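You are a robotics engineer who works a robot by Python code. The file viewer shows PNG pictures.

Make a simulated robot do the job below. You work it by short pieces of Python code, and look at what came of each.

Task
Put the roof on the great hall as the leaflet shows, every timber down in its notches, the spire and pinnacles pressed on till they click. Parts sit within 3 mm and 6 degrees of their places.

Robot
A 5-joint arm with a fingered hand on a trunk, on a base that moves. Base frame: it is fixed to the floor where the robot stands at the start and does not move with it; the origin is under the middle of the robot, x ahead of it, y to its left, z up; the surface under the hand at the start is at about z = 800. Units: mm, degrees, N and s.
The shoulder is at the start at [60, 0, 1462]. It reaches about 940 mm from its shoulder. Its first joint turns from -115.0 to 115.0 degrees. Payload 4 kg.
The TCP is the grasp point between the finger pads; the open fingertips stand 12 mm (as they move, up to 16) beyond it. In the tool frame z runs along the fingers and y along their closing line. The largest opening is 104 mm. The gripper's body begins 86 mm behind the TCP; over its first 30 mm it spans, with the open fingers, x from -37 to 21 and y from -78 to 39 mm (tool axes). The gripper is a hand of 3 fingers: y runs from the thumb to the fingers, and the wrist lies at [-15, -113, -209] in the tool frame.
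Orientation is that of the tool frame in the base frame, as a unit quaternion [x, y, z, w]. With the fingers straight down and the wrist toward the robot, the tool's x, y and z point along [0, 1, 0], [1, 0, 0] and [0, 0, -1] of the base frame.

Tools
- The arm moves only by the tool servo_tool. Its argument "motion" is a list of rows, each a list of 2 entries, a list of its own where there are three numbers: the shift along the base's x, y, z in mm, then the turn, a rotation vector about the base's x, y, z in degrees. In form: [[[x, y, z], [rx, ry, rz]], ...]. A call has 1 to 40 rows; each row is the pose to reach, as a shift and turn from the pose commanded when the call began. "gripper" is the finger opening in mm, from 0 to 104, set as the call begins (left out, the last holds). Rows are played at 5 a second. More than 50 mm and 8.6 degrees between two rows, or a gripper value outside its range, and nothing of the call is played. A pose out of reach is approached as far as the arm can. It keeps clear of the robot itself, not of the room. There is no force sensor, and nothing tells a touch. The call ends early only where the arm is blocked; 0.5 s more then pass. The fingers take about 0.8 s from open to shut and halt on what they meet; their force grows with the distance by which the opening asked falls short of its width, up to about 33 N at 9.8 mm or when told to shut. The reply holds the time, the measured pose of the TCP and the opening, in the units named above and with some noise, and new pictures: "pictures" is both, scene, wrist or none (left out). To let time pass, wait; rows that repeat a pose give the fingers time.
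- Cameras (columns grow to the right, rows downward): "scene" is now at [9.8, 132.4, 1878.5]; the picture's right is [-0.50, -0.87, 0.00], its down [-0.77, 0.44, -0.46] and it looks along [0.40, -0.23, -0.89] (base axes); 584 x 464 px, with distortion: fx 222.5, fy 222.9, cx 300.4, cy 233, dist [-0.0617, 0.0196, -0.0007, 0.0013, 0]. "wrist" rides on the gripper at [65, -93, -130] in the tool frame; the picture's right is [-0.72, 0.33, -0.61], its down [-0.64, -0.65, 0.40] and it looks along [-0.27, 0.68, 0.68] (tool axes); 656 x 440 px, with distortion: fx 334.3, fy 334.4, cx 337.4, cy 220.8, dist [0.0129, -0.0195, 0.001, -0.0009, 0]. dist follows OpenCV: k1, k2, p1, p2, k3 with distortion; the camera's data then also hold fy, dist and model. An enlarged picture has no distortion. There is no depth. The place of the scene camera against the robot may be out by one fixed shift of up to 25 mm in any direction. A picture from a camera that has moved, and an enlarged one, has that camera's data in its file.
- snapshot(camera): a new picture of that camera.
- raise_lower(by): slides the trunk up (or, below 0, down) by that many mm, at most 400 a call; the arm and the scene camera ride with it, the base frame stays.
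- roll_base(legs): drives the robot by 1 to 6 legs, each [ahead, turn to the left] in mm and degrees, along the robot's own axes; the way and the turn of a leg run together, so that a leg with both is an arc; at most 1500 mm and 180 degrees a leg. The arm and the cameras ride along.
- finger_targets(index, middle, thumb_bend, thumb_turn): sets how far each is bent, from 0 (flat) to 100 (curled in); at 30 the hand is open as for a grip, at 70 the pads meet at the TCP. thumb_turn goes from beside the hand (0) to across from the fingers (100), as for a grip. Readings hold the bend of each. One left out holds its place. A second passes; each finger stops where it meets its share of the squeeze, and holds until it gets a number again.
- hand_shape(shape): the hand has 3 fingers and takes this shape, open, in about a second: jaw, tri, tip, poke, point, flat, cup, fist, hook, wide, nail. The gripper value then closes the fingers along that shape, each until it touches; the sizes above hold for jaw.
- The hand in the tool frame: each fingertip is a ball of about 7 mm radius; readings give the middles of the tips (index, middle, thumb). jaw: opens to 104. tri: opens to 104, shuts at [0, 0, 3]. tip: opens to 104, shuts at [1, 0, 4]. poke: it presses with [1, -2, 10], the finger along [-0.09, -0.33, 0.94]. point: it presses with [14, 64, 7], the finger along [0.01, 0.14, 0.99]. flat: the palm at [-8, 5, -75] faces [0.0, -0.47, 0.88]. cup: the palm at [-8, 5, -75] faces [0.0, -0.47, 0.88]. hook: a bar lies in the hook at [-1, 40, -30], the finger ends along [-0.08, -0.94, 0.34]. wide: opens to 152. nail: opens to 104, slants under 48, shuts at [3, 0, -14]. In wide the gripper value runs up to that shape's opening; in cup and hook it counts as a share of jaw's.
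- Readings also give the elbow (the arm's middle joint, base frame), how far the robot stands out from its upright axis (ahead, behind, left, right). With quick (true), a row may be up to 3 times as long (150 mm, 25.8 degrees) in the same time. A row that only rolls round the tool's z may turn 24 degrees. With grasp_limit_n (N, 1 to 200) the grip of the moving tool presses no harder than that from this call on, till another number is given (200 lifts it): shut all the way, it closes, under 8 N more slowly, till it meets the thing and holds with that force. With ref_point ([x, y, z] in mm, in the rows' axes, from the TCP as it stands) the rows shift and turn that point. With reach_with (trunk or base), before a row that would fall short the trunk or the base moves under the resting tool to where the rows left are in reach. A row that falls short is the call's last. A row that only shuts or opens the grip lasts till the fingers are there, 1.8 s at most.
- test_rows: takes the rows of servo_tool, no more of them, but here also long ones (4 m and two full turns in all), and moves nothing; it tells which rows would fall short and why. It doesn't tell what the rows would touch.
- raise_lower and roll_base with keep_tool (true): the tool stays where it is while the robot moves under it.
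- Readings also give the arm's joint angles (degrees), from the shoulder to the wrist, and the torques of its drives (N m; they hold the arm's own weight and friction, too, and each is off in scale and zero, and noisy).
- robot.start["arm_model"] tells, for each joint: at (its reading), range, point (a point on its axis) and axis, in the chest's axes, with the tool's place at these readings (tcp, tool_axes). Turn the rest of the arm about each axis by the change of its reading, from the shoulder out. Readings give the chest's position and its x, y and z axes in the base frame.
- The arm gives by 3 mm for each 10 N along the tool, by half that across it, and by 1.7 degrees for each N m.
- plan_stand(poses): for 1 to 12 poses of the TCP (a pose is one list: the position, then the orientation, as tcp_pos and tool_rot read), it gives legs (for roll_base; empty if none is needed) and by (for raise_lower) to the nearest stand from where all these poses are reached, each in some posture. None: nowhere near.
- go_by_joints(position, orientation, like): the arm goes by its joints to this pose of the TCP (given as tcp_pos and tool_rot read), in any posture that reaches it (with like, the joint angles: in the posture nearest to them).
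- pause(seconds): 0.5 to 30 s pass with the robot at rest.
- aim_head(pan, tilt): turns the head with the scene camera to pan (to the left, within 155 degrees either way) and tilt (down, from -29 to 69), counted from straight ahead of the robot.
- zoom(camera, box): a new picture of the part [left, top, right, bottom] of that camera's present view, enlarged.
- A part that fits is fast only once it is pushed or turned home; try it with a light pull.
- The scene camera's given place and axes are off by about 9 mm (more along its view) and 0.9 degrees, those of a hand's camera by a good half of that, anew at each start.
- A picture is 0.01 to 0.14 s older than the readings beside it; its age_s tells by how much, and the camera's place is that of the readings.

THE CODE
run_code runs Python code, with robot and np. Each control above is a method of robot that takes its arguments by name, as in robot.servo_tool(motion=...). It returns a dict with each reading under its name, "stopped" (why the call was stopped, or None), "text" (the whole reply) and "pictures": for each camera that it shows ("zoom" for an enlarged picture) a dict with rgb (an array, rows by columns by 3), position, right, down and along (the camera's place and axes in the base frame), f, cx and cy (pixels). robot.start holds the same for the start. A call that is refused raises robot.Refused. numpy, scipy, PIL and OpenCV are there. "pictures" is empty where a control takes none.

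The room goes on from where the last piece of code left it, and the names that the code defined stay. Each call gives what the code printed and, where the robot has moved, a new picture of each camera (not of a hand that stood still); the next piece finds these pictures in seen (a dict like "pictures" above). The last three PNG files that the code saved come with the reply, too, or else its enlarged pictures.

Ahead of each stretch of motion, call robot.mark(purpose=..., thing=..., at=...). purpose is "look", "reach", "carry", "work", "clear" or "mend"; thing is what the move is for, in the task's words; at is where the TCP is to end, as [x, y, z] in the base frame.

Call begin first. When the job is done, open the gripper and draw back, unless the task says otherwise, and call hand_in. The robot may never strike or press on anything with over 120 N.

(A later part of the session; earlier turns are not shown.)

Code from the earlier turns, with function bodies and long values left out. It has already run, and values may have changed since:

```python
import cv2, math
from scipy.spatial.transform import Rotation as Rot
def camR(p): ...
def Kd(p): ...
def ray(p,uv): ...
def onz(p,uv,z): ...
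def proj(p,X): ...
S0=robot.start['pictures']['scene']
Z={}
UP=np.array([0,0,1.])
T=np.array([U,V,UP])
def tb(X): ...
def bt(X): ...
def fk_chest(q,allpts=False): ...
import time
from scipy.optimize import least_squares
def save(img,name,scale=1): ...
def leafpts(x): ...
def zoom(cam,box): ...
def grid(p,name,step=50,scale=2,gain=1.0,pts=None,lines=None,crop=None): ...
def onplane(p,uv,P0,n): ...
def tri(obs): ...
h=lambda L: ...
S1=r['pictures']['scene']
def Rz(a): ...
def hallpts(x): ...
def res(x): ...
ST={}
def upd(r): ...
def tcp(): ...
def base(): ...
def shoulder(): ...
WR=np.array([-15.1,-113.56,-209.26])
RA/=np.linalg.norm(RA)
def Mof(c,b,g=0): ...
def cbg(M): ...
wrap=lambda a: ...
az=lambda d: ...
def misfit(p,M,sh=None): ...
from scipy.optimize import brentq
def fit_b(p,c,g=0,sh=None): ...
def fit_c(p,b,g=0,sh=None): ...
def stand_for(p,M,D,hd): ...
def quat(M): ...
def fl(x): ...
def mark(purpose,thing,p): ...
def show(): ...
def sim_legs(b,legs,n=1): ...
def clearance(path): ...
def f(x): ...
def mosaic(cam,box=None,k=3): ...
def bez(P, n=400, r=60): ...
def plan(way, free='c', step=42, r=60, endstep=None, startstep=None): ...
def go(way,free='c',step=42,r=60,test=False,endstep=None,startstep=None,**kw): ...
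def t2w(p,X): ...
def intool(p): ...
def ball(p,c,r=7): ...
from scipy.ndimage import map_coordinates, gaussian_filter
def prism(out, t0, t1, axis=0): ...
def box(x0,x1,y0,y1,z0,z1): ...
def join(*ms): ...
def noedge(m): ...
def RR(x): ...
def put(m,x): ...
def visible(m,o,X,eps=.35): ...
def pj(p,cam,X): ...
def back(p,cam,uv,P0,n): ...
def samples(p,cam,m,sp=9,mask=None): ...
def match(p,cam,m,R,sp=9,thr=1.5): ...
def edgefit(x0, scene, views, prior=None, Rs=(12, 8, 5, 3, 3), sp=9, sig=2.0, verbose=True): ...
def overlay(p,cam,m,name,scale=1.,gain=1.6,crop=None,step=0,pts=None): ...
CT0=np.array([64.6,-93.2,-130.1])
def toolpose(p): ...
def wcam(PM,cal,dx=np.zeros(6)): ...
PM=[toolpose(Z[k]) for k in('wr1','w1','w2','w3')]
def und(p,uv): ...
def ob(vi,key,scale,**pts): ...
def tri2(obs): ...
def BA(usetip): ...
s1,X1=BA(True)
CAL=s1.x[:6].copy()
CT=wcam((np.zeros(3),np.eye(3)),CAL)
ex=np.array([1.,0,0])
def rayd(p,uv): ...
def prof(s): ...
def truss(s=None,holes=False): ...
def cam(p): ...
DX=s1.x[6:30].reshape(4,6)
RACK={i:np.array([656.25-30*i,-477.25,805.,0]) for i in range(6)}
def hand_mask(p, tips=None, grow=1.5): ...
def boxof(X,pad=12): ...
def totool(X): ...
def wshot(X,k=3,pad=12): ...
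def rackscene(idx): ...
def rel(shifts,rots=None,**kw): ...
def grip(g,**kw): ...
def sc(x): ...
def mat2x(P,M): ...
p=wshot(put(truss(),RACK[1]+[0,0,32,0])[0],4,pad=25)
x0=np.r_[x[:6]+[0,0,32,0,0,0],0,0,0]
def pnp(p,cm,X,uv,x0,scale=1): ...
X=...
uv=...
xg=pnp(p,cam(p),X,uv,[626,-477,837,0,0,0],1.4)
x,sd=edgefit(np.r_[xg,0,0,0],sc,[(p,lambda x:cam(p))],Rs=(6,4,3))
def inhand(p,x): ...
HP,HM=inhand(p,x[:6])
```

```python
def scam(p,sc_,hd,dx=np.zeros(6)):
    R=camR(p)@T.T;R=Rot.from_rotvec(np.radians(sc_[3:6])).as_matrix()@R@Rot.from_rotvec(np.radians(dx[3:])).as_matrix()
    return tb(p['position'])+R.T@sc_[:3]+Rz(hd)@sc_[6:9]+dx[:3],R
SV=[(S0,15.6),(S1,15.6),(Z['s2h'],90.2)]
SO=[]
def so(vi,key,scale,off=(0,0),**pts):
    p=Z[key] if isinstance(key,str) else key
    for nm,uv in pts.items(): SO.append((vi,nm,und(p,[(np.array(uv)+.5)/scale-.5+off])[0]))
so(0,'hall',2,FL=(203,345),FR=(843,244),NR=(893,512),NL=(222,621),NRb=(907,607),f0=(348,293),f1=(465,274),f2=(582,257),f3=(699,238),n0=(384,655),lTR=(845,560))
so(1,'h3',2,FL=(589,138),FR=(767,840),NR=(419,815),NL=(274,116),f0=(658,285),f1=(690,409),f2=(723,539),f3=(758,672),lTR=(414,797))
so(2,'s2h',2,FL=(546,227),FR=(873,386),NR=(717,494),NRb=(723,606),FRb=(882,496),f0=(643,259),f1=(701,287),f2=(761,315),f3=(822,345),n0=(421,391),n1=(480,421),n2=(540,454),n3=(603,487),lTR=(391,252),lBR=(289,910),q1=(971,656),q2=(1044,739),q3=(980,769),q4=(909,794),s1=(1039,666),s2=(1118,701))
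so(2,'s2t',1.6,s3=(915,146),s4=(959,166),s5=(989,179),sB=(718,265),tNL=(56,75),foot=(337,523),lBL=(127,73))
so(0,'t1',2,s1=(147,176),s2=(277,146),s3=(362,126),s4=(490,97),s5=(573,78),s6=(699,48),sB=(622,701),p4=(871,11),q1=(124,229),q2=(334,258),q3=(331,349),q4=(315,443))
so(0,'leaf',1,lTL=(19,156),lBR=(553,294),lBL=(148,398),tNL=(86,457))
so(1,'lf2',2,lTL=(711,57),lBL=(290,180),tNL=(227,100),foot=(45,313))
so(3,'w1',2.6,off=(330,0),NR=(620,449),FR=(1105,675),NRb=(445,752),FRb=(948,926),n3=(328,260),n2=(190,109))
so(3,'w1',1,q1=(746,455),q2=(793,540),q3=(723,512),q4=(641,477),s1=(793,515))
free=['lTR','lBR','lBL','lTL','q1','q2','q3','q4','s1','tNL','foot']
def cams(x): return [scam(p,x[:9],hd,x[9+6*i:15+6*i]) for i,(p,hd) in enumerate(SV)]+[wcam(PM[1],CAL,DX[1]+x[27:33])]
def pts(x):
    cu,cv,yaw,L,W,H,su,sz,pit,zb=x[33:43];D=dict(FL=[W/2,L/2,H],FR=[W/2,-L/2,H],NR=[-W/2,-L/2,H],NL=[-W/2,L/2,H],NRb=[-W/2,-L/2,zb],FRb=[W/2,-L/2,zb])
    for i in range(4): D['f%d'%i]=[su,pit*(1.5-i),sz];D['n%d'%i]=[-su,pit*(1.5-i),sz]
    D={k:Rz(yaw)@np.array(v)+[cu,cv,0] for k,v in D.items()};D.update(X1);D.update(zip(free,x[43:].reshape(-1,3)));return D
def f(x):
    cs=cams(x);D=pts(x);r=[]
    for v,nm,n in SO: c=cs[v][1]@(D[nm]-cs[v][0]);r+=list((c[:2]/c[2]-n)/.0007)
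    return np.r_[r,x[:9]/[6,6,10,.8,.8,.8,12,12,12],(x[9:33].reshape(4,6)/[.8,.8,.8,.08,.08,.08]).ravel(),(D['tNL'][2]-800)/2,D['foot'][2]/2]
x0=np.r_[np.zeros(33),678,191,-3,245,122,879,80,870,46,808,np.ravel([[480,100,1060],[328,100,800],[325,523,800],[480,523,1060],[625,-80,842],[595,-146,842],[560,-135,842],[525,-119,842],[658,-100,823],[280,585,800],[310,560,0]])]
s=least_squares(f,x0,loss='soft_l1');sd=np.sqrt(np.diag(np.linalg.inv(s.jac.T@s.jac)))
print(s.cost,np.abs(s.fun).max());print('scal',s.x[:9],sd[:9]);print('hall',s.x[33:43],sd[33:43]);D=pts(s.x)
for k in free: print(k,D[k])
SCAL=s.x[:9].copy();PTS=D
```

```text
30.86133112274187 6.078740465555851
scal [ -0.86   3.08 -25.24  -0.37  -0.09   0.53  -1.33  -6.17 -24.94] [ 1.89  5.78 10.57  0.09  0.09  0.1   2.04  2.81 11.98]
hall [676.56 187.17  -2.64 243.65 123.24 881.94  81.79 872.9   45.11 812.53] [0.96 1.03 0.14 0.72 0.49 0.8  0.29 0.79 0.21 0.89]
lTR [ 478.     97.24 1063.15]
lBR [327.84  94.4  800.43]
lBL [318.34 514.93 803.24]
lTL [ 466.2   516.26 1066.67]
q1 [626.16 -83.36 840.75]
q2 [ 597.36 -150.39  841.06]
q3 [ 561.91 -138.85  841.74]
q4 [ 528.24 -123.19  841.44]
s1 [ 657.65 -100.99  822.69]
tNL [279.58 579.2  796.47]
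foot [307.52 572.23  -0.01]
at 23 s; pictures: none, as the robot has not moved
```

```python
HALL=np.array([676.56,187.17,882.,-2.64]);PIT=45.1
def hallpt(x,y,z=0): return HALL[:3]+Rz(HALL[3])@[x,y,z]
def tool_for(Pp,Rp):
    M=Rp@HM.T;return Pp-M@HP,M
def clearance(path):
    du=np.maximum(305-path[:,0],0);dv=np.maximum(np.maximum(path[:,1]-575,-672-path[:,1]),0)
    return np.minimum(np.hypot(du,dv),850-path[:,0]).min()-286
def stand_v(P,M,v,hd):
    D=brentq(lambda D:stand_for(P,M,D,hd)[1]-v,100,1200);return stand_for(P,M,D,hd),D
def legs_left(tgt,hd=0,R=355):
    b=base()
    def L(x): return [[x[0],x[3]],[x[1],-(b[2]+x[3])],[x[2],hd]]
    s=least_squares(lambda x:np.r_[(sim_legs(b,L(x))[-1,:2]-tgt)*10,x[1]/np.radians(b[2]+x[3])-R,x[3]*50],[1300,550,170,0])
    return [fl(l) for l in L(s.x)]
Pt,Mt_=tool_for(hallpt(0,2.5*PIT,-9),Rz(HALL[3]-90));print(Pt,cbg(Mt_),az(Mt_@RA))
tgt,D=stand_v(Pt,Mt_,925,0);print(tgt,D)
legs=legs_left(tgt);print(legs,clearance(sim_legs(base(),legs,20)),sim_legs(base(),legs))
P,M=tcp();a=np.radians(az(M@RA));Dn=np.linalg.norm((P+M@WR-shoulder())[:2]);Pc=P+(D-Dn)*np.array([np.cos(a),np.sin(a),0]);Pc[2]=1175;print(Pc)
mark('carry','gable',Pt)
r=go([[P[0],P[1],990,*cbg(M)],[*Pc,*cbg(M)]],free='c',r=50,step=48)
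if r:
    r=upd(robot.roll_base(legs=legs));show();print(ST['fingertips'],ST['stands out'])
```

```text
[682.25 297.63 933.42] [-91.35  10.48   0.55] -77.94200888700661
[462.99 925.  ] 522.1789216247066
[[1292.488, -0.0], [558.872, -90.2], [163.765, 0.0]] 63.99976503325888 [[ -51.26 -723.72   90.2 ]
 [ -55.77  568.76   90.2 ]
 [ 299.23  925.      0.  ]
 [ 462.99  925.      0.  ]]
[ 569.71 -491.64 1175.  ]
t 25.3 tcp [ 569.46 -491.49 1176.1 ] cbg [ 0.16 10.08  0.03] misfit -0.02 gap 0.8 base [ -51.26 -723.72   90.2 ] sh [ -52.18 -662.85 1223.6 ] J [76.7, 27.4, 0.0, 89.7, 0.0, 24.7, 16.5]
STOPPED stopped in leg 3: the robot was blocked (the scanner: something stands in an arm's way); the commanded pose is now the measured one t: 41.1
tcp_pos: [735.4, 105.2, 1176.3]
tool_rot: [0.987, -0.134, 0.088, 0.012]
finger_gap: 0.7
shape: jaw
bend: [71.0, 71.0, 69.0, 100.0]
fingertips: [[4.7, 4.1, 3.2], [-10.7, 5.7, 3.7], [-1.0, -5.9, 2.7]]
joint angles: [76.6, 27.4, 0.0, 89.5, 0.0, 24.8, 16.6]
joint torques: [1.27, -14.16, -0.15, -7.59, -0.02, -0.48, -0.2]
elbow: [732.1, 561.1, 1505.2]
trunk travel left (down, up): [-735.0, 255.0]
robot x, y, heading: [682.3, 768.9, -15.7]
stands out: [288.0, 286.0, 326.0, 669.0]
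chest position: [679.3, 766.8, 1222.7]
chest axes: [[0.9628, -0.2703, 0.0], [0.2703, 0.9628, 0.0001], [0.0, -0.000
t 41.1 tcp [ 680.54  297.9  1176.3 ] cbg [-89.96  10.19   0.01] misfit 0.09 gap 0.7 base [452.01 923.27  -0.2 ] sh [ 509.68  920.26 1222.7 ] J [76.6, 27.4, 0.0, 89.5, 0.0, 24.8, 16.6]
[[4.7, 4.1, 3.2], [-10.7, 5.7, 3.7], [-1.0, -5.9, 2.7]] [288.0, 286.0, 326.0, 669.0]
at 41 s; pictures: scene, wrist
```

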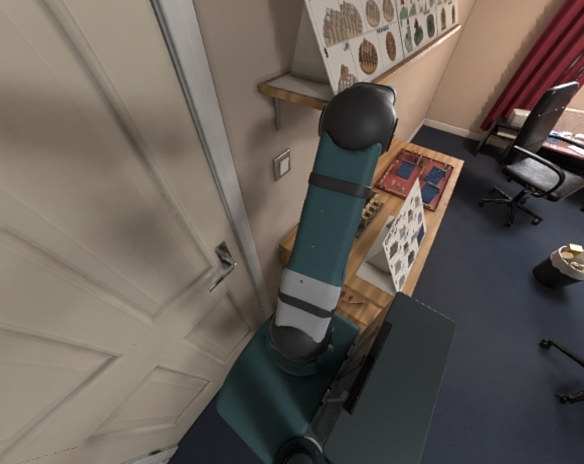

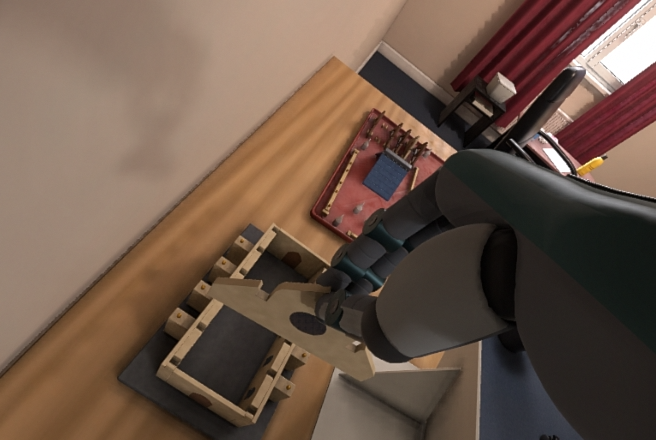

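```python
Z['s3']=mosaic('scene',[240,40,400,160],4);grid(Z['s3'],'a.png',scale=1.6,gain=1.3)
grid(S0,'b.png',crop=(70,100,150,150),scale=10,step=10)
Z['w4']=mosaic('wrist',[110,210,390,440],4);grid(Z['w4'],'c.png',scale=1.1,gain=1.9)
```

```text
at 41 s; pictures: a.png, b.png, c.png
```

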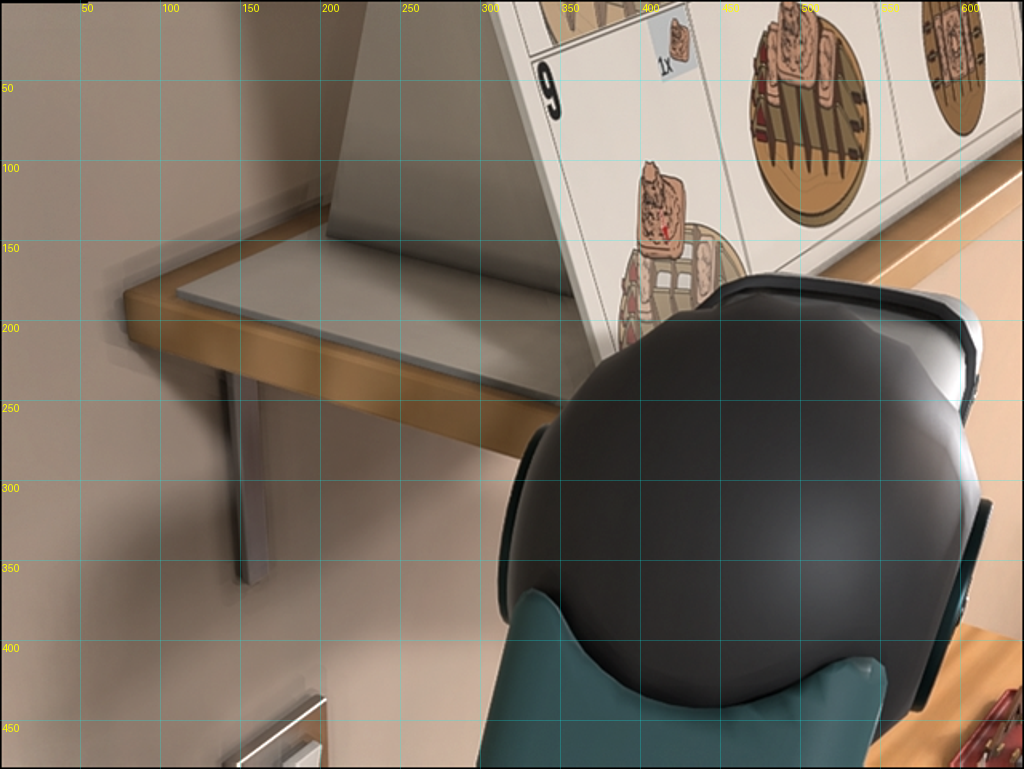

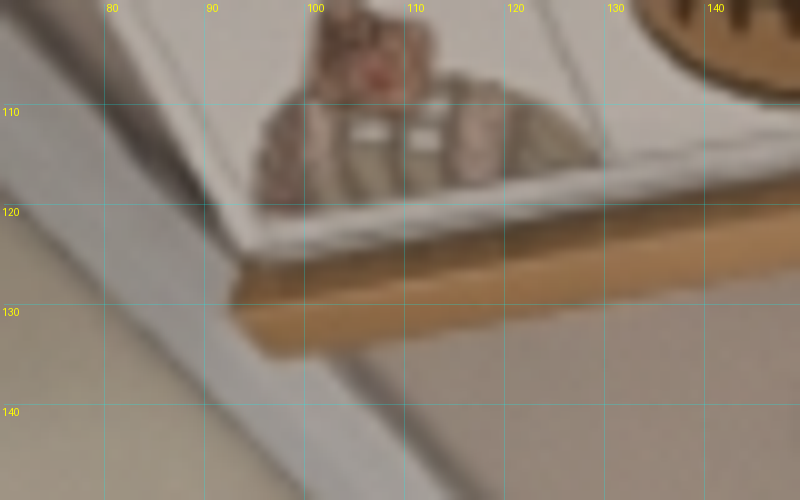

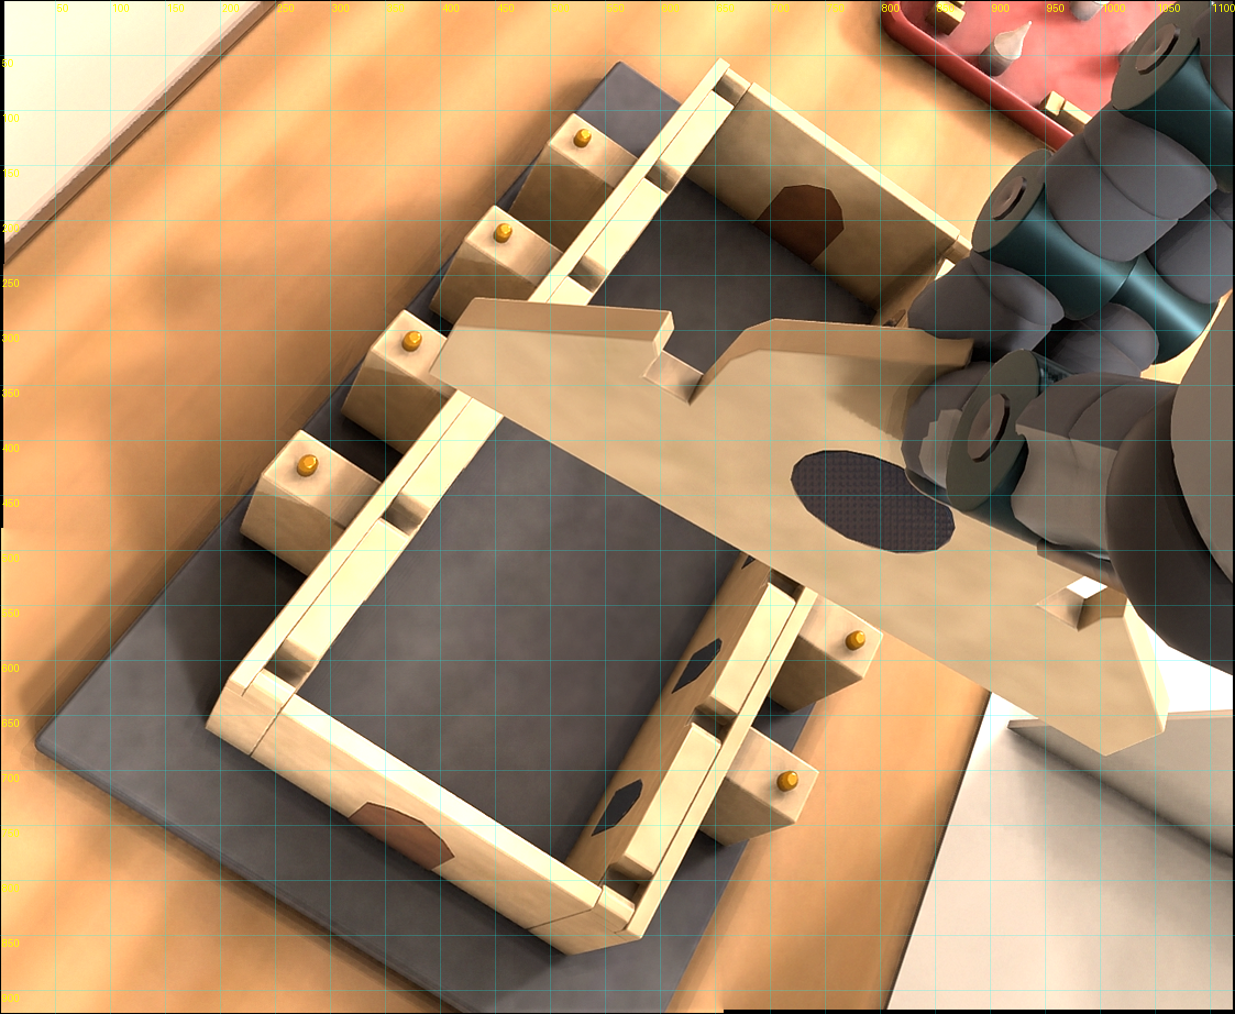

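```python
def backn(cm,n,P0,nn):
    r=np.c_[n,np.ones(len(n))]@cm[1];return cm[0]+r*(((np.array(P0,float)-cm[0])@nn)/(r@nn))[:,None]
c3=scam(Z['s3'],SCAL,base()[2]);c0=scam(S0,SCAL,15.6);ey=np.array([0,1.,0])
for uw in(870,885):
    B=backn(c3,und(Z['s3'],np.array([[123,293],[129,338],[252,585],[236,375]])/1.6),[uw,0,0],ex);print(B)
    print(' front corner',backn(c0,und(S0,[[92.5,130.5]]),B[0],UP),' right',backn(c0,und(S0,[[477,73]]),B[0],UP),'front edge now',backn(c3,und(Z['s3'],np.array([[1022,172],[870,283]])/1.6),B[0],UP))
print('table back edge',backn(cam(Z['w4']),und(Z['w4'],np.array([[5,278],[290,2]])/1.1),[0,0,800],UP))
print('elbow',tb(ST['elbow']))
```

```text
[[ 870.    586.46 1457.74]
 [ 870.    586.37 1442.07]
 [ 870.    522.87 1315.35]
 [ 870.    523.   1410.23]]
 front corner [[ 647.61  585.17 1457.74]]  right [[ 655.37 -713.85 1457.74]] front edge now [[ 637.52  218.04 1457.74]
 [ 637.19  400.19 1457.74]]
[[ 885.    571.44 1451.17]
 [ 885.    571.35 1434.96]
 [ 885.    505.66 1303.86]
 [ 885.    505.79 1402.02]]
 front corner [[ 658.44  592.37 1451.17]]  right [[ 666.32 -727.13 1451.17]] front edge now [[ 644.5   190.32 1451.17]
 [ 644.16  378.75 1451.17]]
table back edge [[872.31 225.76 800.  ]
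 [872.91  89.98 800.  ]]
elbow [ 555.53  736.34 1505.2 ]
at 41 s; pictures: none, as the robot has not moved
```

```python
def tohall(X): return (np.array(X)-HALL[:3])@Rz(HALL[3])
p=Z['w4'];cm=cam(p)
pk=lambda L,s:(np.array(L,float)+.5)/s-.5
print(tohall(back(p,cm,pk([[229,683],[243,694],[630,937],[723,58],[970,247],[295,694],[597,889],[752,84],[268,662],[306,680],[287,640],[320,657],[384,517],[409,534],[693,724],[719,743],[708,704],[737,720],[622,857],[646,876]],1.1),[0,0,882],UP)))
print(tohall(back(p,cm,pk([[308,464],[412,340],[503,231],[582,137],[788,780],[855,639]],1.1),[0,0,873],UP)))
print(tohall(back(p,cm,pk([[301,431],[268,472],[818,771],[797,821]],1.1),[0,0,870.5],UP)))
Z['w4a']=mosaic('wrist',[150,315,260,430],6);grid(Z['w4a'],'a.png',scale=1.7,gain=1.5)
Z['w4b']=mosaic('wrist',[215,335,325,435],6);grid(Z['w4b'],'b.png',scale=1.7,gain=1.5)
```

```text
[[  58.51  122.18    0.  ]
 [  54.13  122.56    0.  ]
 [ -62.19  122.08    0.  ]
 [  58.34 -123.8     0.  ]
 [ -55.7  -120.16    0.  ]
 [  43.86  116.55    0.  ]
 [ -48.49  117.01    0.  ]
 [  44.36 -121.98    0.  ]
 [  54.11  113.83    0.  ]
 [  43.77  112.66    0.  ]
 [  53.73  107.44    0.  ]
 [  44.44  106.65    0.  ]
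 [  53.42   70.02    0.  ]
 [  45.24   70.13    0.  ]
 [ -49.93   70.72    0.  ]
 [ -59.11   71.13    0.  ]
 [ -50.98   64.08    0.  ]
 [ -60.64   63.36    0.  ]
 [ -50.26  107.8     0.  ]
 [ -58.4   108.5     0.  ]]
[[ 79.09  66.64  -9.  ]
 [ 79.19  21.69  -9.  ]
 [ 79.41 -23.74  -9.  ]
 [ 79.48 -68.54  -9.  ]
 [-84.49  66.47  -9.  ]
 [-84.13  21.34  -9.  ]]
[[ 86.69  59.63 -11.5 ]
 [ 86.2   73.27 -11.5 ]
 [-92.27  59.04 -11.5 ]
 [-92.97  73.63 -11.5 ]]
at 41 s; pictures: a.png, b.png
```

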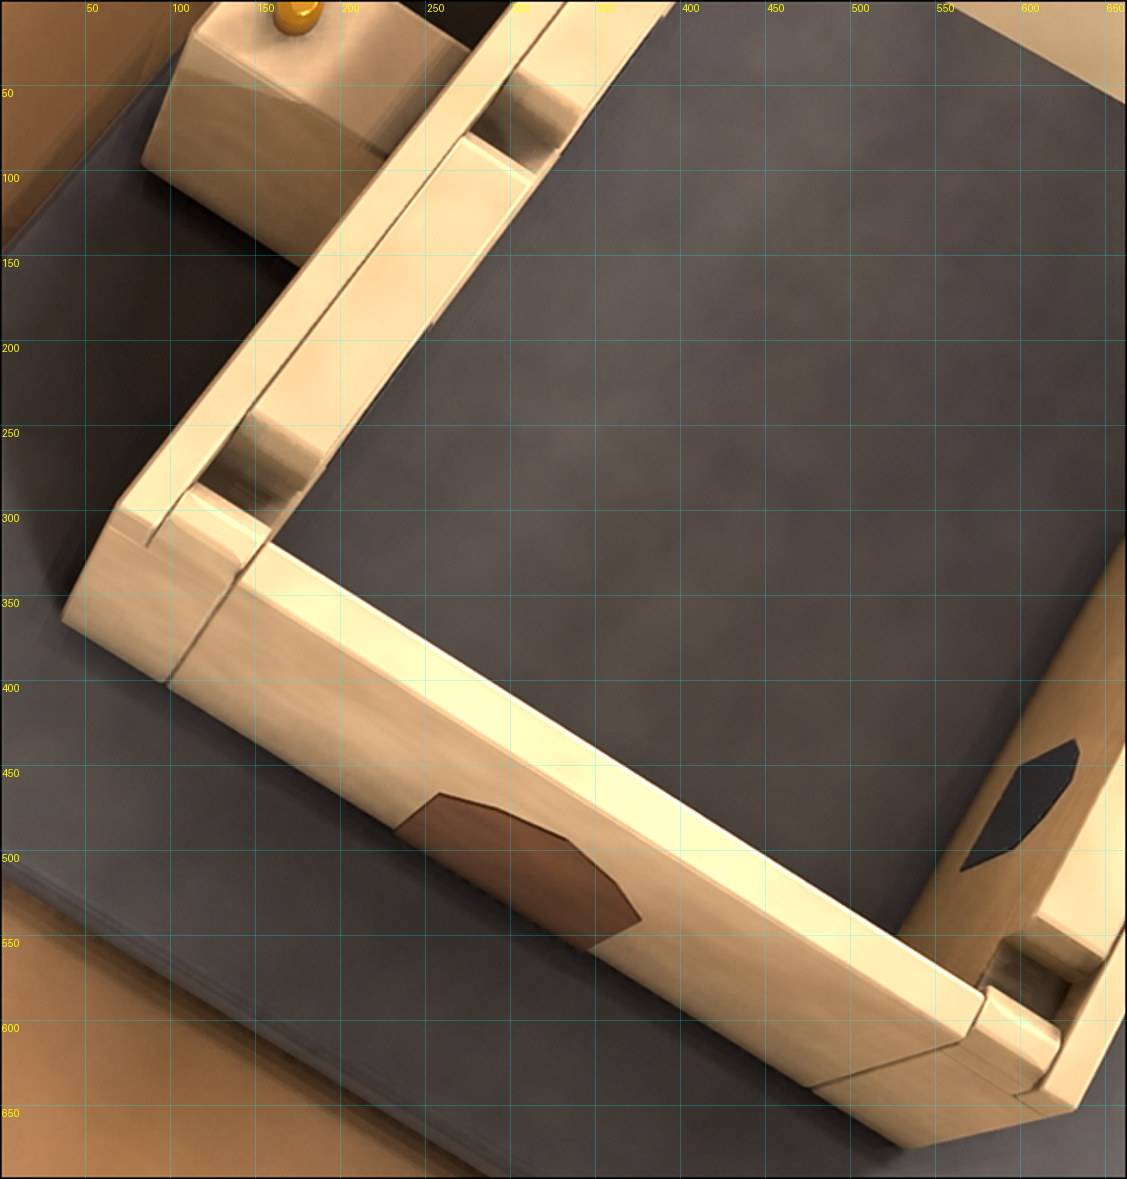

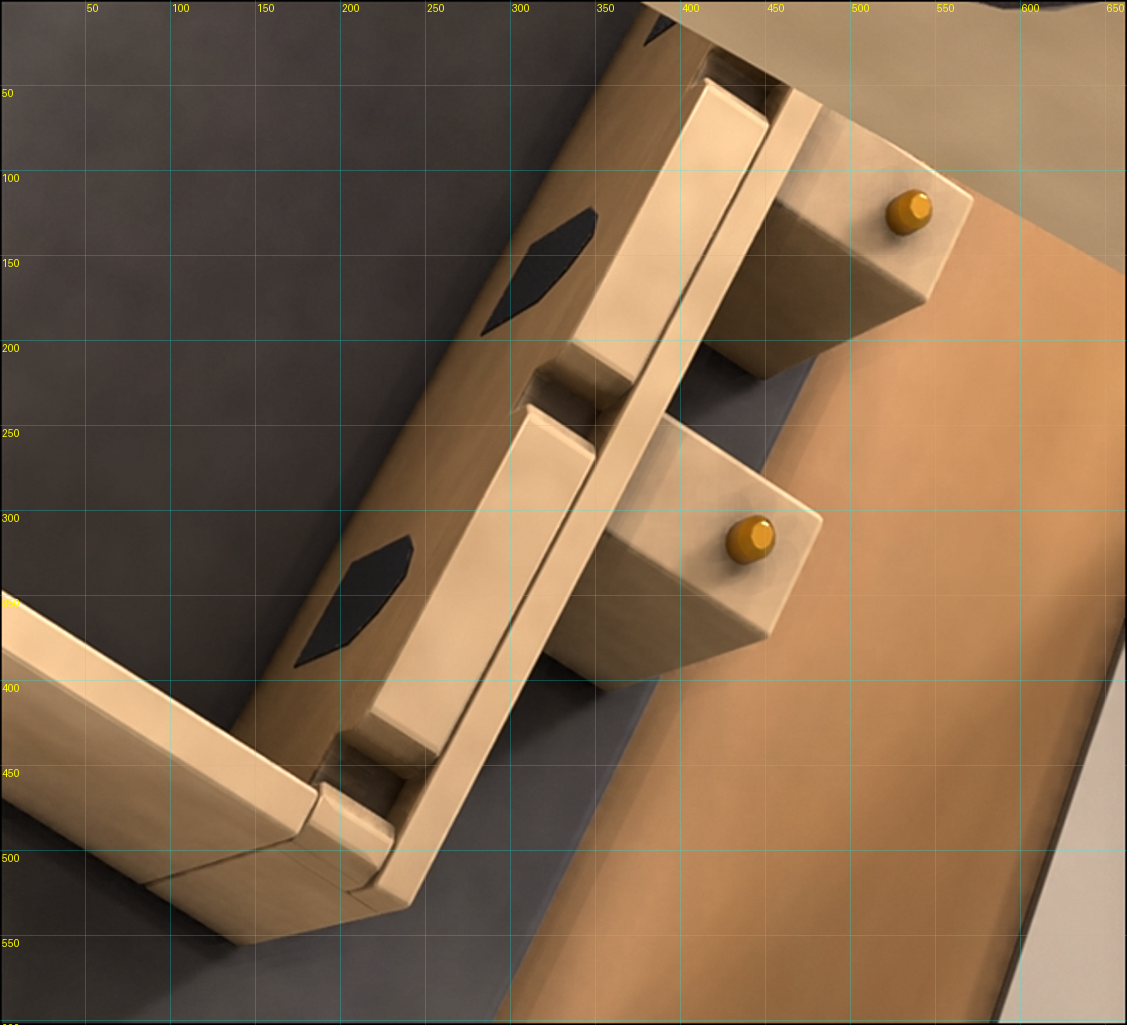

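```python
HN=['W2','Wi','Ww','L2','Le','pit','nw','ch','chz','dep','H','lip','bx','bw','bz','sx','ez']
HS=np.array([61.5,57,47,122.5,117,45,3,1.6,3.3,8,70,0,89.5,7.2,-11.5,81.8,0])
def cyl(x,y,z0,z1,r0,r1=None,n=10):
    r1=r0 if r1 is None else r1;a=np.arange(n)*2*np.pi/n
    Vv=np.r_[np.c_[x+r0*np.cos(a),y+r0*np.sin(a),np.full(n,z0)],np.c_[x+r1*np.cos(a),y+r1*np.sin(a),np.full(n,z1)]]
    return Vv,[],[list(range(n)),list(range(n,2*n))]+[[i,(i+1)%n,n+(i+1)%n,n+i] for i in range(n)]
def hall(s=None):
    W2,Wi,Ww,L2,Le,pit,nw,ch,chz,dep,H,lip,bx,bw,bz,sx,ez=HS if s is None else s
    o=[[-L2,-H],[-L2,0]]
    for k in range(6):
        c=(k-2.5)*pit;o+=[[c-nw-ch,0],[c-nw,-chz],[c-nw,-dep],[c+nw,-dep],[c+nw,-chz],[c+nw+ch,0]]
    o+=[[L2,0],[L2,-H]];ms=[]
    for sg in(1,-1):
        ms+=[prism(o,sg*Ww,sg*Wi),box(sg*Wi,sg*W2,-L2,L2,-H,lip),box(-Ww,Ww,sg*Le,sg*L2,-H,ez)]
        ms+=[box(sg*W2,sg*bx,(k-1.5)*pit-bw,(k-1.5)*pit+bw,-H,bz) for k in range(4)]
    return join(*ms)
def held(p,m): 
    P,M=toolpose(p);return (m[0]@HM.T+HP)@M.T+P,m[1],m[2]
def fit_held(p,m,Rs=(10,6,3,3),verbose=True):
    # pose of the held part in the tool frame
    global HP,HM
    c=m[0].mean(0)
    def sc(x): return ((m[0]-c)@Rot.from_rotvec(np.radians(x[3:])).as_matrix().T+c+x[:3])@HM.T+HP,m[1],m[2]
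    x,sd=edgefit(np.zeros(6),sc,[(p,lambda x:CT)],prior=lambda x:x/5,Rs=Rs,verbose=verbose)
    R=Rot.from_rotvec(np.radians(x[3:])).as_matrix();HP=HP+HM@(c+x[:3]-R@c);HM=HM@R
    if verbose: print('in hand: change',x,'sd',sd,'HP',HP)
p=Z['w4'];p['mask']=hand_mask(p);fit_held(p,truss())
def silmask(p,cm,m,grow=4):
    k=np.zeros(p['rgb'].shape[:2],np.uint8);q=pj(p,cm,m[0])
    for f in m[2]: cv2.fillPoly(k,[np.round(q[f]).astype(np.int32)],1)
    return cv2.dilate(k,np.ones((2*grow+1,2*grow+1),np.uint8))>0
for k in('w4','w4a','w4b'): Z[k]['mask']=hand_mask(Z[k])|silmask(Z[k],cam(Z[k]),held(Z[k],truss()))
P4=toolpose(Z['w4'])
def sc(x): return put(hall(x[4:21]),x[:4])
views=[(Z[k],lambda x:wcam(P4,CAL,x[21:27])) for k in('w4','w4a','w4b')]+[(Z['w1'],lambda x:wcam(PM[1],CAL,DX[1]+x[27:33]))]
x0=np.r_[HALL+[-2.5,-.6,0,0],HS,np.zeros(12)]
x,sd=edgefit(x0,sc,views,prior=lambda x:np.r_[(x[21:].reshape(2,6)/[.55,.55,.55,.06,.06,.06]).ravel(),(x[4:21]-HS)/1.5,(x[:4]-x0[:4])/3],Rs=(10,6,4,3),sp=14)
print(x[:4],sd[:4]);print({n:(round(a,2),round(b,2)) for n,a,b in zip(HN,x[4:21],sd[4:21])});print(x[21:])
overlay(Z['w4'],views[0][1](x),join(sc(x),held(Z['w4'],truss())),'a.png',1.2,gain=1.5);overlay(Z['w4b'],views[0][1](x),sc(x),'b.png',1.7,gain=1.4);overlay(Z['w1'],views[3][1](x),sc(x),'c.png',2.4,gain=1.2,crop=(330,0,790,430))
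```

```text
fit: [(71, 193, 1.07)]
in hand: change [ 0.35 -0.22 -1.8   0.33 -0.34 -0.24] sd [0.34 0.12 0.65 0.26 0.32 0.19] HP [-11.87  -2.18  61.06]
fit: [(581, 609, 0.32), (359, 378, 0.44), (294, 313, 0.37), (322, 352, 0.44)]
[674.6  186.59 883.77  -2.57] [0.52 0.52 0.63 0.05]
{'W2': (np.float64(61.92), np.float64(0.09)), 'Wi': (np.float64(57.27), np.float64(0.08)), 'Ww': (np.float64(47.07), np.float64(0.07)), 'L2': (np.float64(121.64), np.float64(0.14)), 'Le': (np.float64(117.13), np.float64(0.14)), 'pit': (np.float64(44.96), np.float64(0.06)), 'nw': (np.float64(2.92), np.float64(0.06)), 'ch': (np.float64(1.71), np.float64(0.08)), 'chz': (np.float64(2.89), np.float64(0.28)), 'dep': (np.float64(9.66), np.float64(0.34)), 'H': (np.float64(69.69), np.float64(0.23)), 'lip': (np.float64(-0.34), np.float64(0.21)), 'bx': (np.float64(89.65), np.float64(0.12)), 'bw': (np.float64(7.55), np.float64(0.05)), 'bz': (np.float64(-11.48), np.float64(0.21)), 'sx': (np.float64(81.8), np.float64(1.5)), 'ez': (np.float64(0.58), np.float64(0.23))}
[ 0.15 -0.   -0.43 -0.11 -0.08 -0.01 -0.17 -0.    0.37  0.07 -0.03  0.04]
at 41 s; pictures: a.png, b.png, c.png
```

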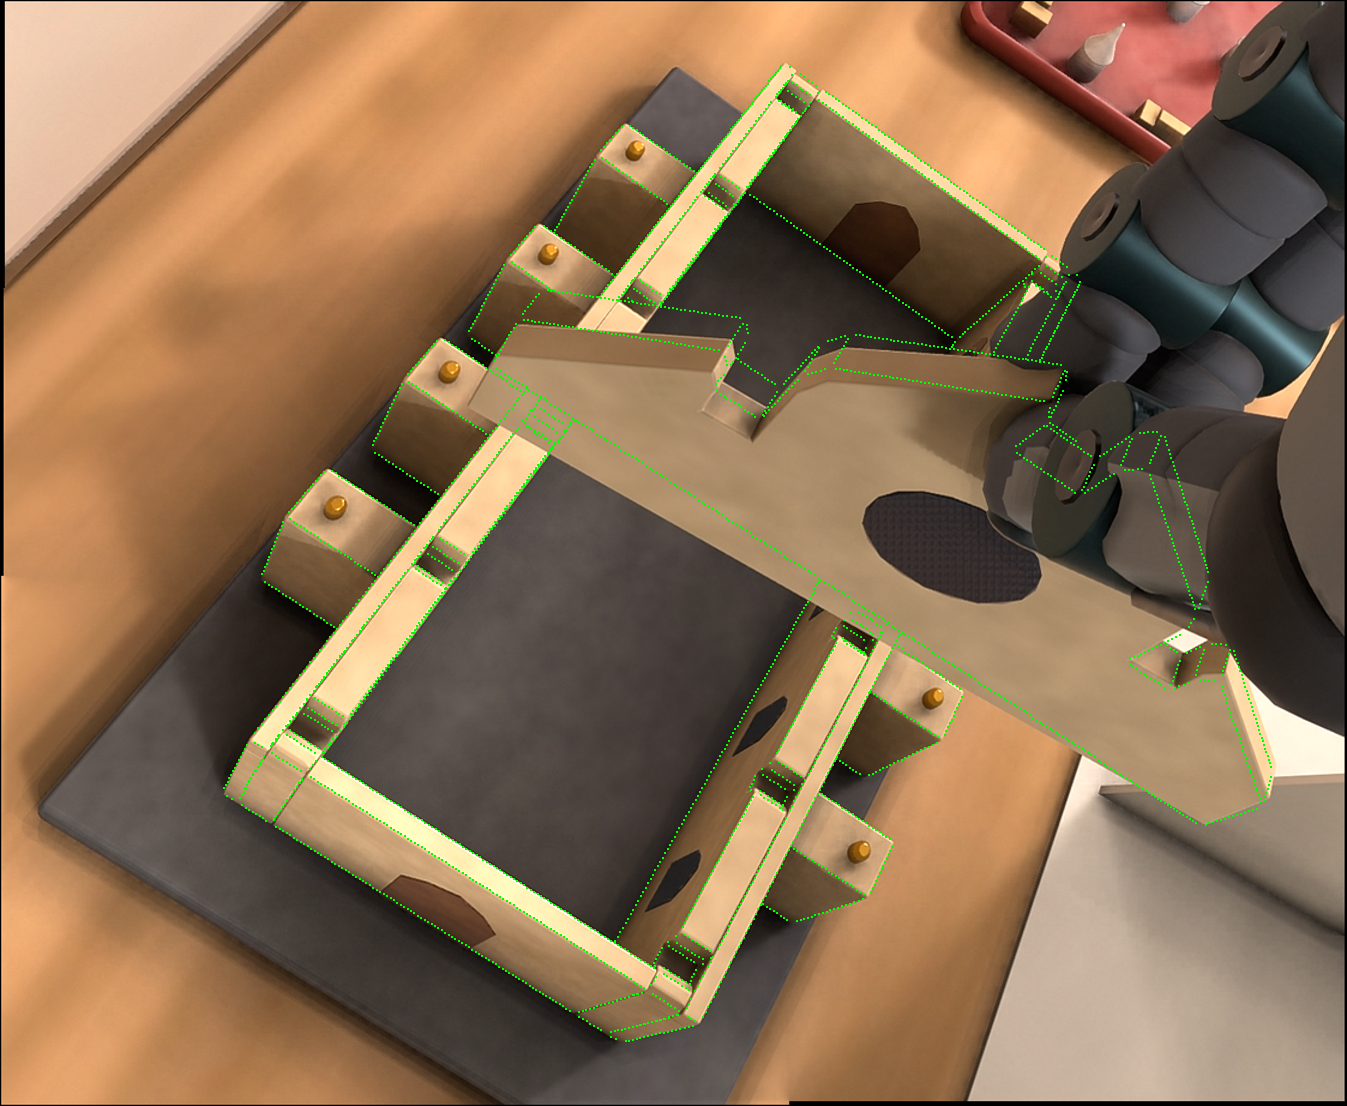

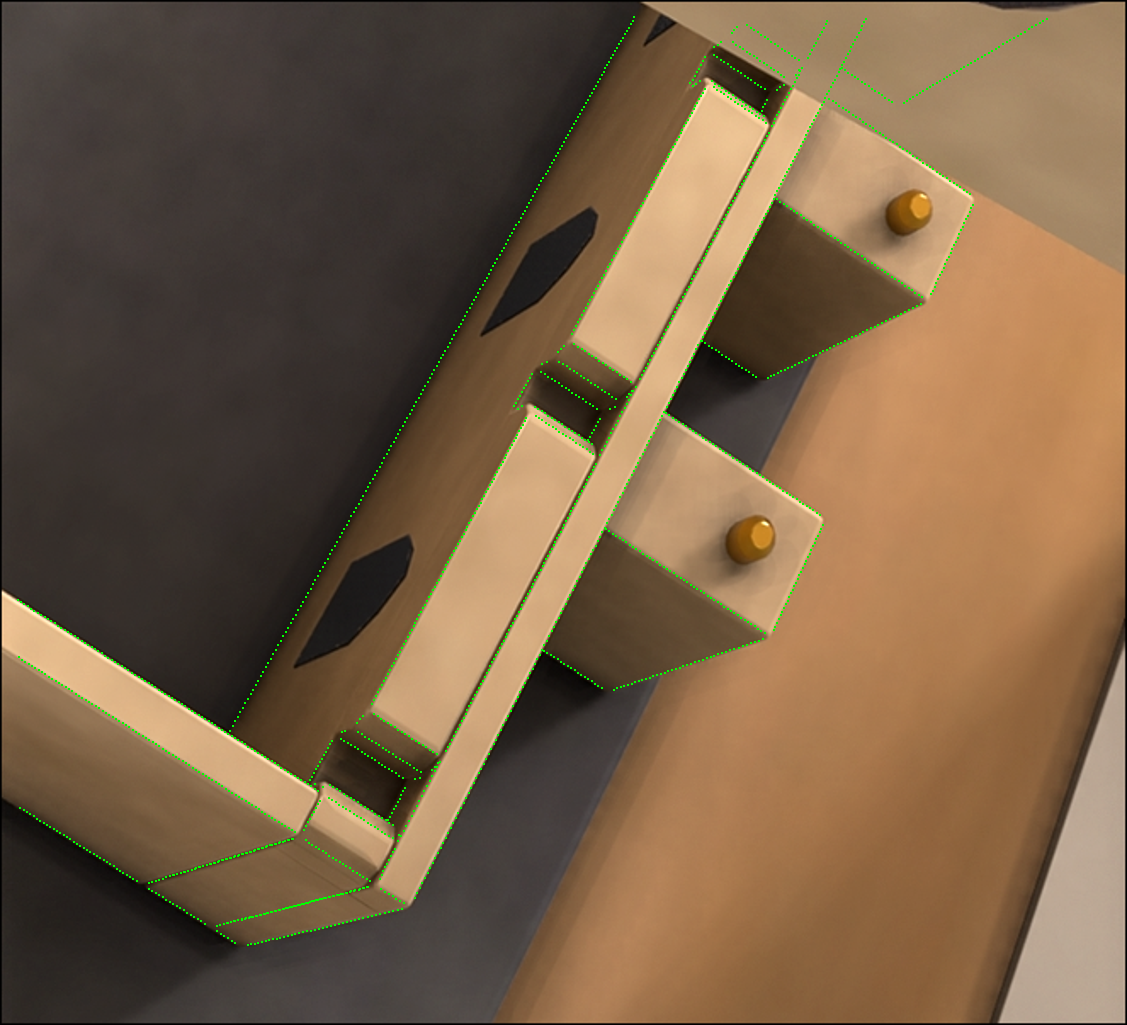

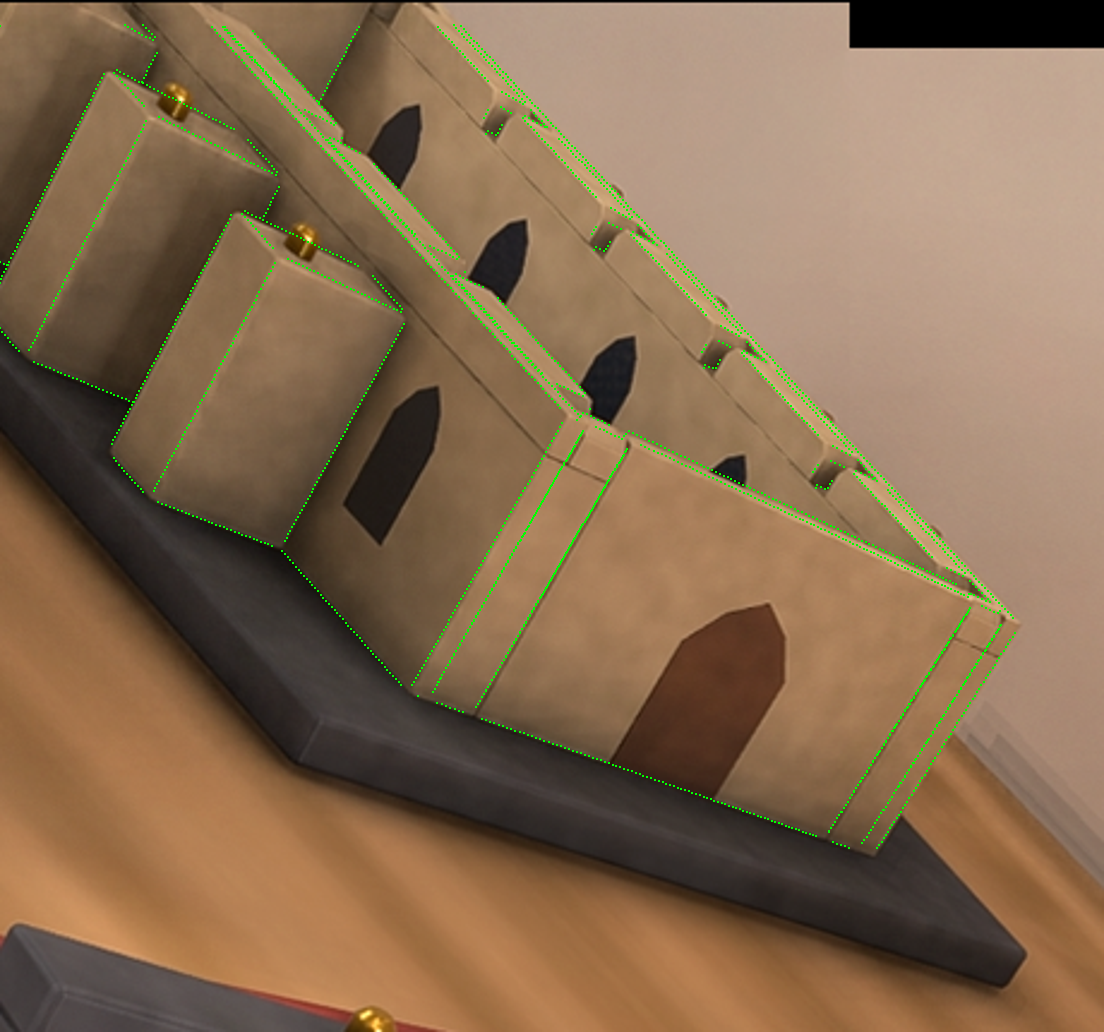

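```python
HALL=x[:4].copy();HS=x[4:21].copy();PIT=45.
def edge_score_img(p,s):
    k='gi%d'%s
    if k not in p:
        g=gaussian_filter(np.sqrt(p['rgb'].astype(np.float32)+4)*16,(1.2,1.2,0));gx=np.gradient(g,axis=1);gy=np.gradient(g,axis=0)
        J=np.stack([(gx*gx).sum(2),(gx*gy).sum(2),(gy*gy).sum(2)],-1);m=J[...,0]+J[...,2];J=J*(np.minimum(np.sqrt(m),4)/np.maximum(m,1e-6))[...,None]
        p[k]=gaussian_filter(J,(s,s,0))
    return p[k]
def coarse(p,cm,meshf,X,s=4):
    # score many pose guesses X by how well oriented edges lie under the model
    J=edge_score_img(p,s);e,Tt,uv,d=samples(p,cm,meshf(X.mean(0)),12,p.get('mask'));n=np.c_[-d[:,1],d[:,0]];w=np.c_[n[:,0]**2-n[:,1]**2*.7,3.4*n[:,0]*n[:,1],n[:,1]**2-n[:,0]**2*.7];H,W=J.shape[:2];sc=[]
    for x in X:
        Vv=meshf(x)[0];q=np.round(pj(p,cm,Vv[e[:,0]]*(1-Tt)+Vv[e[:,1]]*Tt)).astype(int)
        sc.append((J[np.clip(q[:,1],0,H-1),np.clip(q[:,0],0,W-1)]*w).sum()/len(q))
    return np.array(sc)
rng=np.random.default_rng(0)
def search(p,cm,meshf,sig,n=4000,x0=None):
    sig=np.array(sig,float);x0=np.zeros(len(sig)) if x0 is None else np.array(x0,float);X=x0+rng.normal(size=(n,len(sig)))*sig
    for s,k in((8,.35),(5,.15),(3,.07),(2,.03)):
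        sc=coarse(p,cm,meshf,X,s);B=X[np.argsort(-sc)[:25]];X=np.r_[B,np.repeat(B,n//60,0)+rng.normal(size=(25*(n//60),len(sig)))*sig*k]
    sc=coarse(p,cm,meshf,X,2);return X[sc.argmax()],sc.max()
def fit_held(p,m,wide=(1,1,1,3,3,3),Rs=(5,3,3)):
    global HP,HM
    c=-HP@HM+np.array([0,0,3.])@HM
    def sc(x): return ((m[0]-c)@Rot.from_rotvec(np.radians(x[3:])).as_matrix().T+c+x[:3])@HM.T+HP,m[1],m[2]
    x=np.zeros(6)
    if wide: x,s=search(p,CT,sc,wide)
    x,sd=edgefit(x,sc,[(p,lambda x:CT)],prior=lambda x:x/[2,2,2,8,8,8],Rs=Rs)
    R=Rot.from_rotvec(np.radians(x[3:])).as_matrix();HP=HP+HM@(c+x[:3]-R@c);HM=HM@R
    print('in hand: change',x,'sd',sd,'HP',HP,'tips',((np.array(p['st']['fingertips'])-HP)@HM).round(1).tolist())
HP=np.array([-11.52,-2.73,59.29]);HM=Mof(.16,10.08,.03).T@RR([0,0,0,-1.17,-.36,.56])
p=Z['w4'];p['mask']=hand_mask(p);t0=time.time();fit_held(p,truss());print(time.time()-t0)
overlay(p,cam(p),held(p,truss()),'a.png',1.4,gain=1.5,crop=(350,150,1122,750))
Pt,Mt_=tool_for(hallpt(0,2.5*PIT,-9.7),Rz(HALL[3]-90));print(Pt,cbg(Mt_),misfit(Pt,Mt_),stand_v(Pt,Mt_,923,0))
```

```text
fit: [(191, 194, 0.12)]
in hand: change [ 0.19 -0.39 -1.    0.05  2.91  3.21] sd [0.23 0.11 0.4  0.17 0.11 0.1 ] HP [-12.13  -5.41  59.99] tips [[6.1, 6.1, 59.4], [7.4, -9.0, 56.2], [-4.0, 0.7, 58.2]]
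4.3022825717926025
[680.63 297.25 935.48] [-94.45  10.39   3.51] -6.502073134491894 (array([507.61, 923.  ]), 501.2442459931489)
at 41 s; pictures: a.png
```

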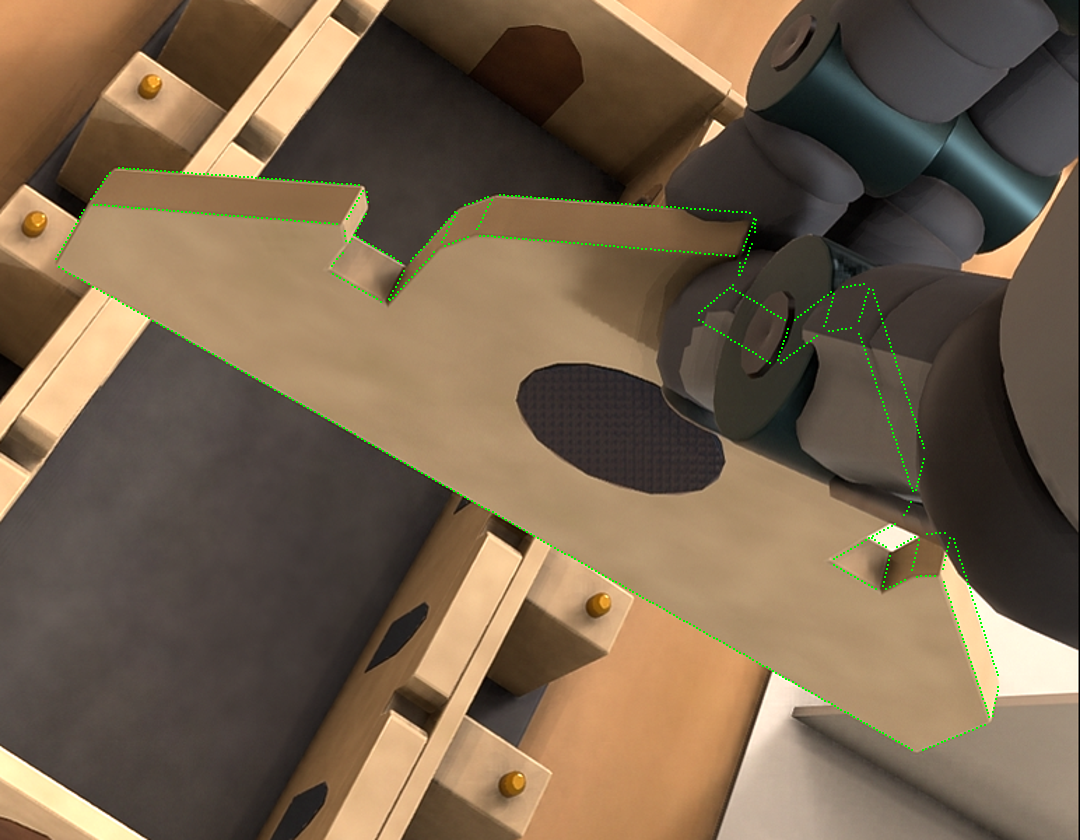

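```python
def arc_for(Pt,Mt,Pnow=None):
    # one short leg that puts the shoulder into the arm plane of the wanted pose and leaves the hand where it is wanted
    b=base();P,M=tcp();off=Rz(-b[2])@(P-[b[0],b[1],0])
    def f(x):
        e=sim_legs(b,[x])[-1];sh=np.r_[e[:2],0]+Rz(e[2])@[60,0,0];H=np.r_[e[:2],0]+Rz(e[2])@off
        return np.r_[misfit(Pt,Mt,sh)*100,(H-Pt)[:2]]
    return fl(least_squares(f,[0,0]).x)
r=upd(robot.raise_lower(by=-110));show()
p=wshot(held({'tool':tcp(),**seen['wrist'],'position':bt(tcp()[0]+tcp()[1]@CT0)},truss())[0],3) if False else None
def hshot(m,k=3,pad=15,extra=None):
    X=m[0]@HM.T+HP
    if extra is not None: X=np.r_[X,totool(extra)]
    p=mosaic('wrist',boxof(X,pad),k);p['mask']=hand_mask(p);return p
p=hshot(truss());fit_held(p,truss())
Pt,Mt_=tool_for(hallpt(0,2.5*PIT,-9.7),Rz(HALL[3]-90));print(Pt,cbg(Mt_),misfit(Pt,Mt_))
leg=arc_for(Pt,Mt_);print(leg,sim_legs(base(),[leg])[-1])
if abs(leg[0])<90:
    r=upd(robot.roll_base(legs=[leg]));show();print('misfit',misfit(Pt,Mt_),'elbow',tb(ST['elbow']))
```

```text
t 43.0 tcp [ 680.7   297.32 1066.3 ] cbg [-90.09  10.2    0.11] misfit -0.12 gap 0.7 base [452.01 923.27  -0.2 ] sh [ 509.43  919.67 1111.91] J [76.6, 27.4, 0.0, 89.3, 0.0, 25.0, 16.6]
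fit: [(142, 144, 0.17)]
in hand: change [ 0.3   0.01 -0.51 -0.09  0.17 -0.04] sd [0.39 0.18 0.64 0.26 0.17 0.17] HP [-12.29  -5.3   60.48] tips [[5.8, 6.1, 59.9], [7.1, -9.0, 56.7], [-4.3, 0.7, 58.7]]
[680.62 297.56 935.98] [-94.42  10.48   3.67] -6.429534435587925
[55.682, -4.475] [507.62 920.9   -4.67]
t 44.5 tcp [ 686.4   279.39 1065.8 ] cbg [-94.51  10.26   0.05] misfit 0.09 gap 0.7 base [505.33 918.45  -4.4 ] sh [ 564.44  913.52 1111.81] J [76.6, 27.4, 0.0, 89.5, 0.0, 24.8, 16.6]
misfit -0.3923425929249902 elbow [ 591.71  725.62 1395.8 ]
at 44 s; pictures: scene, wrist, 149_zoom.png
```

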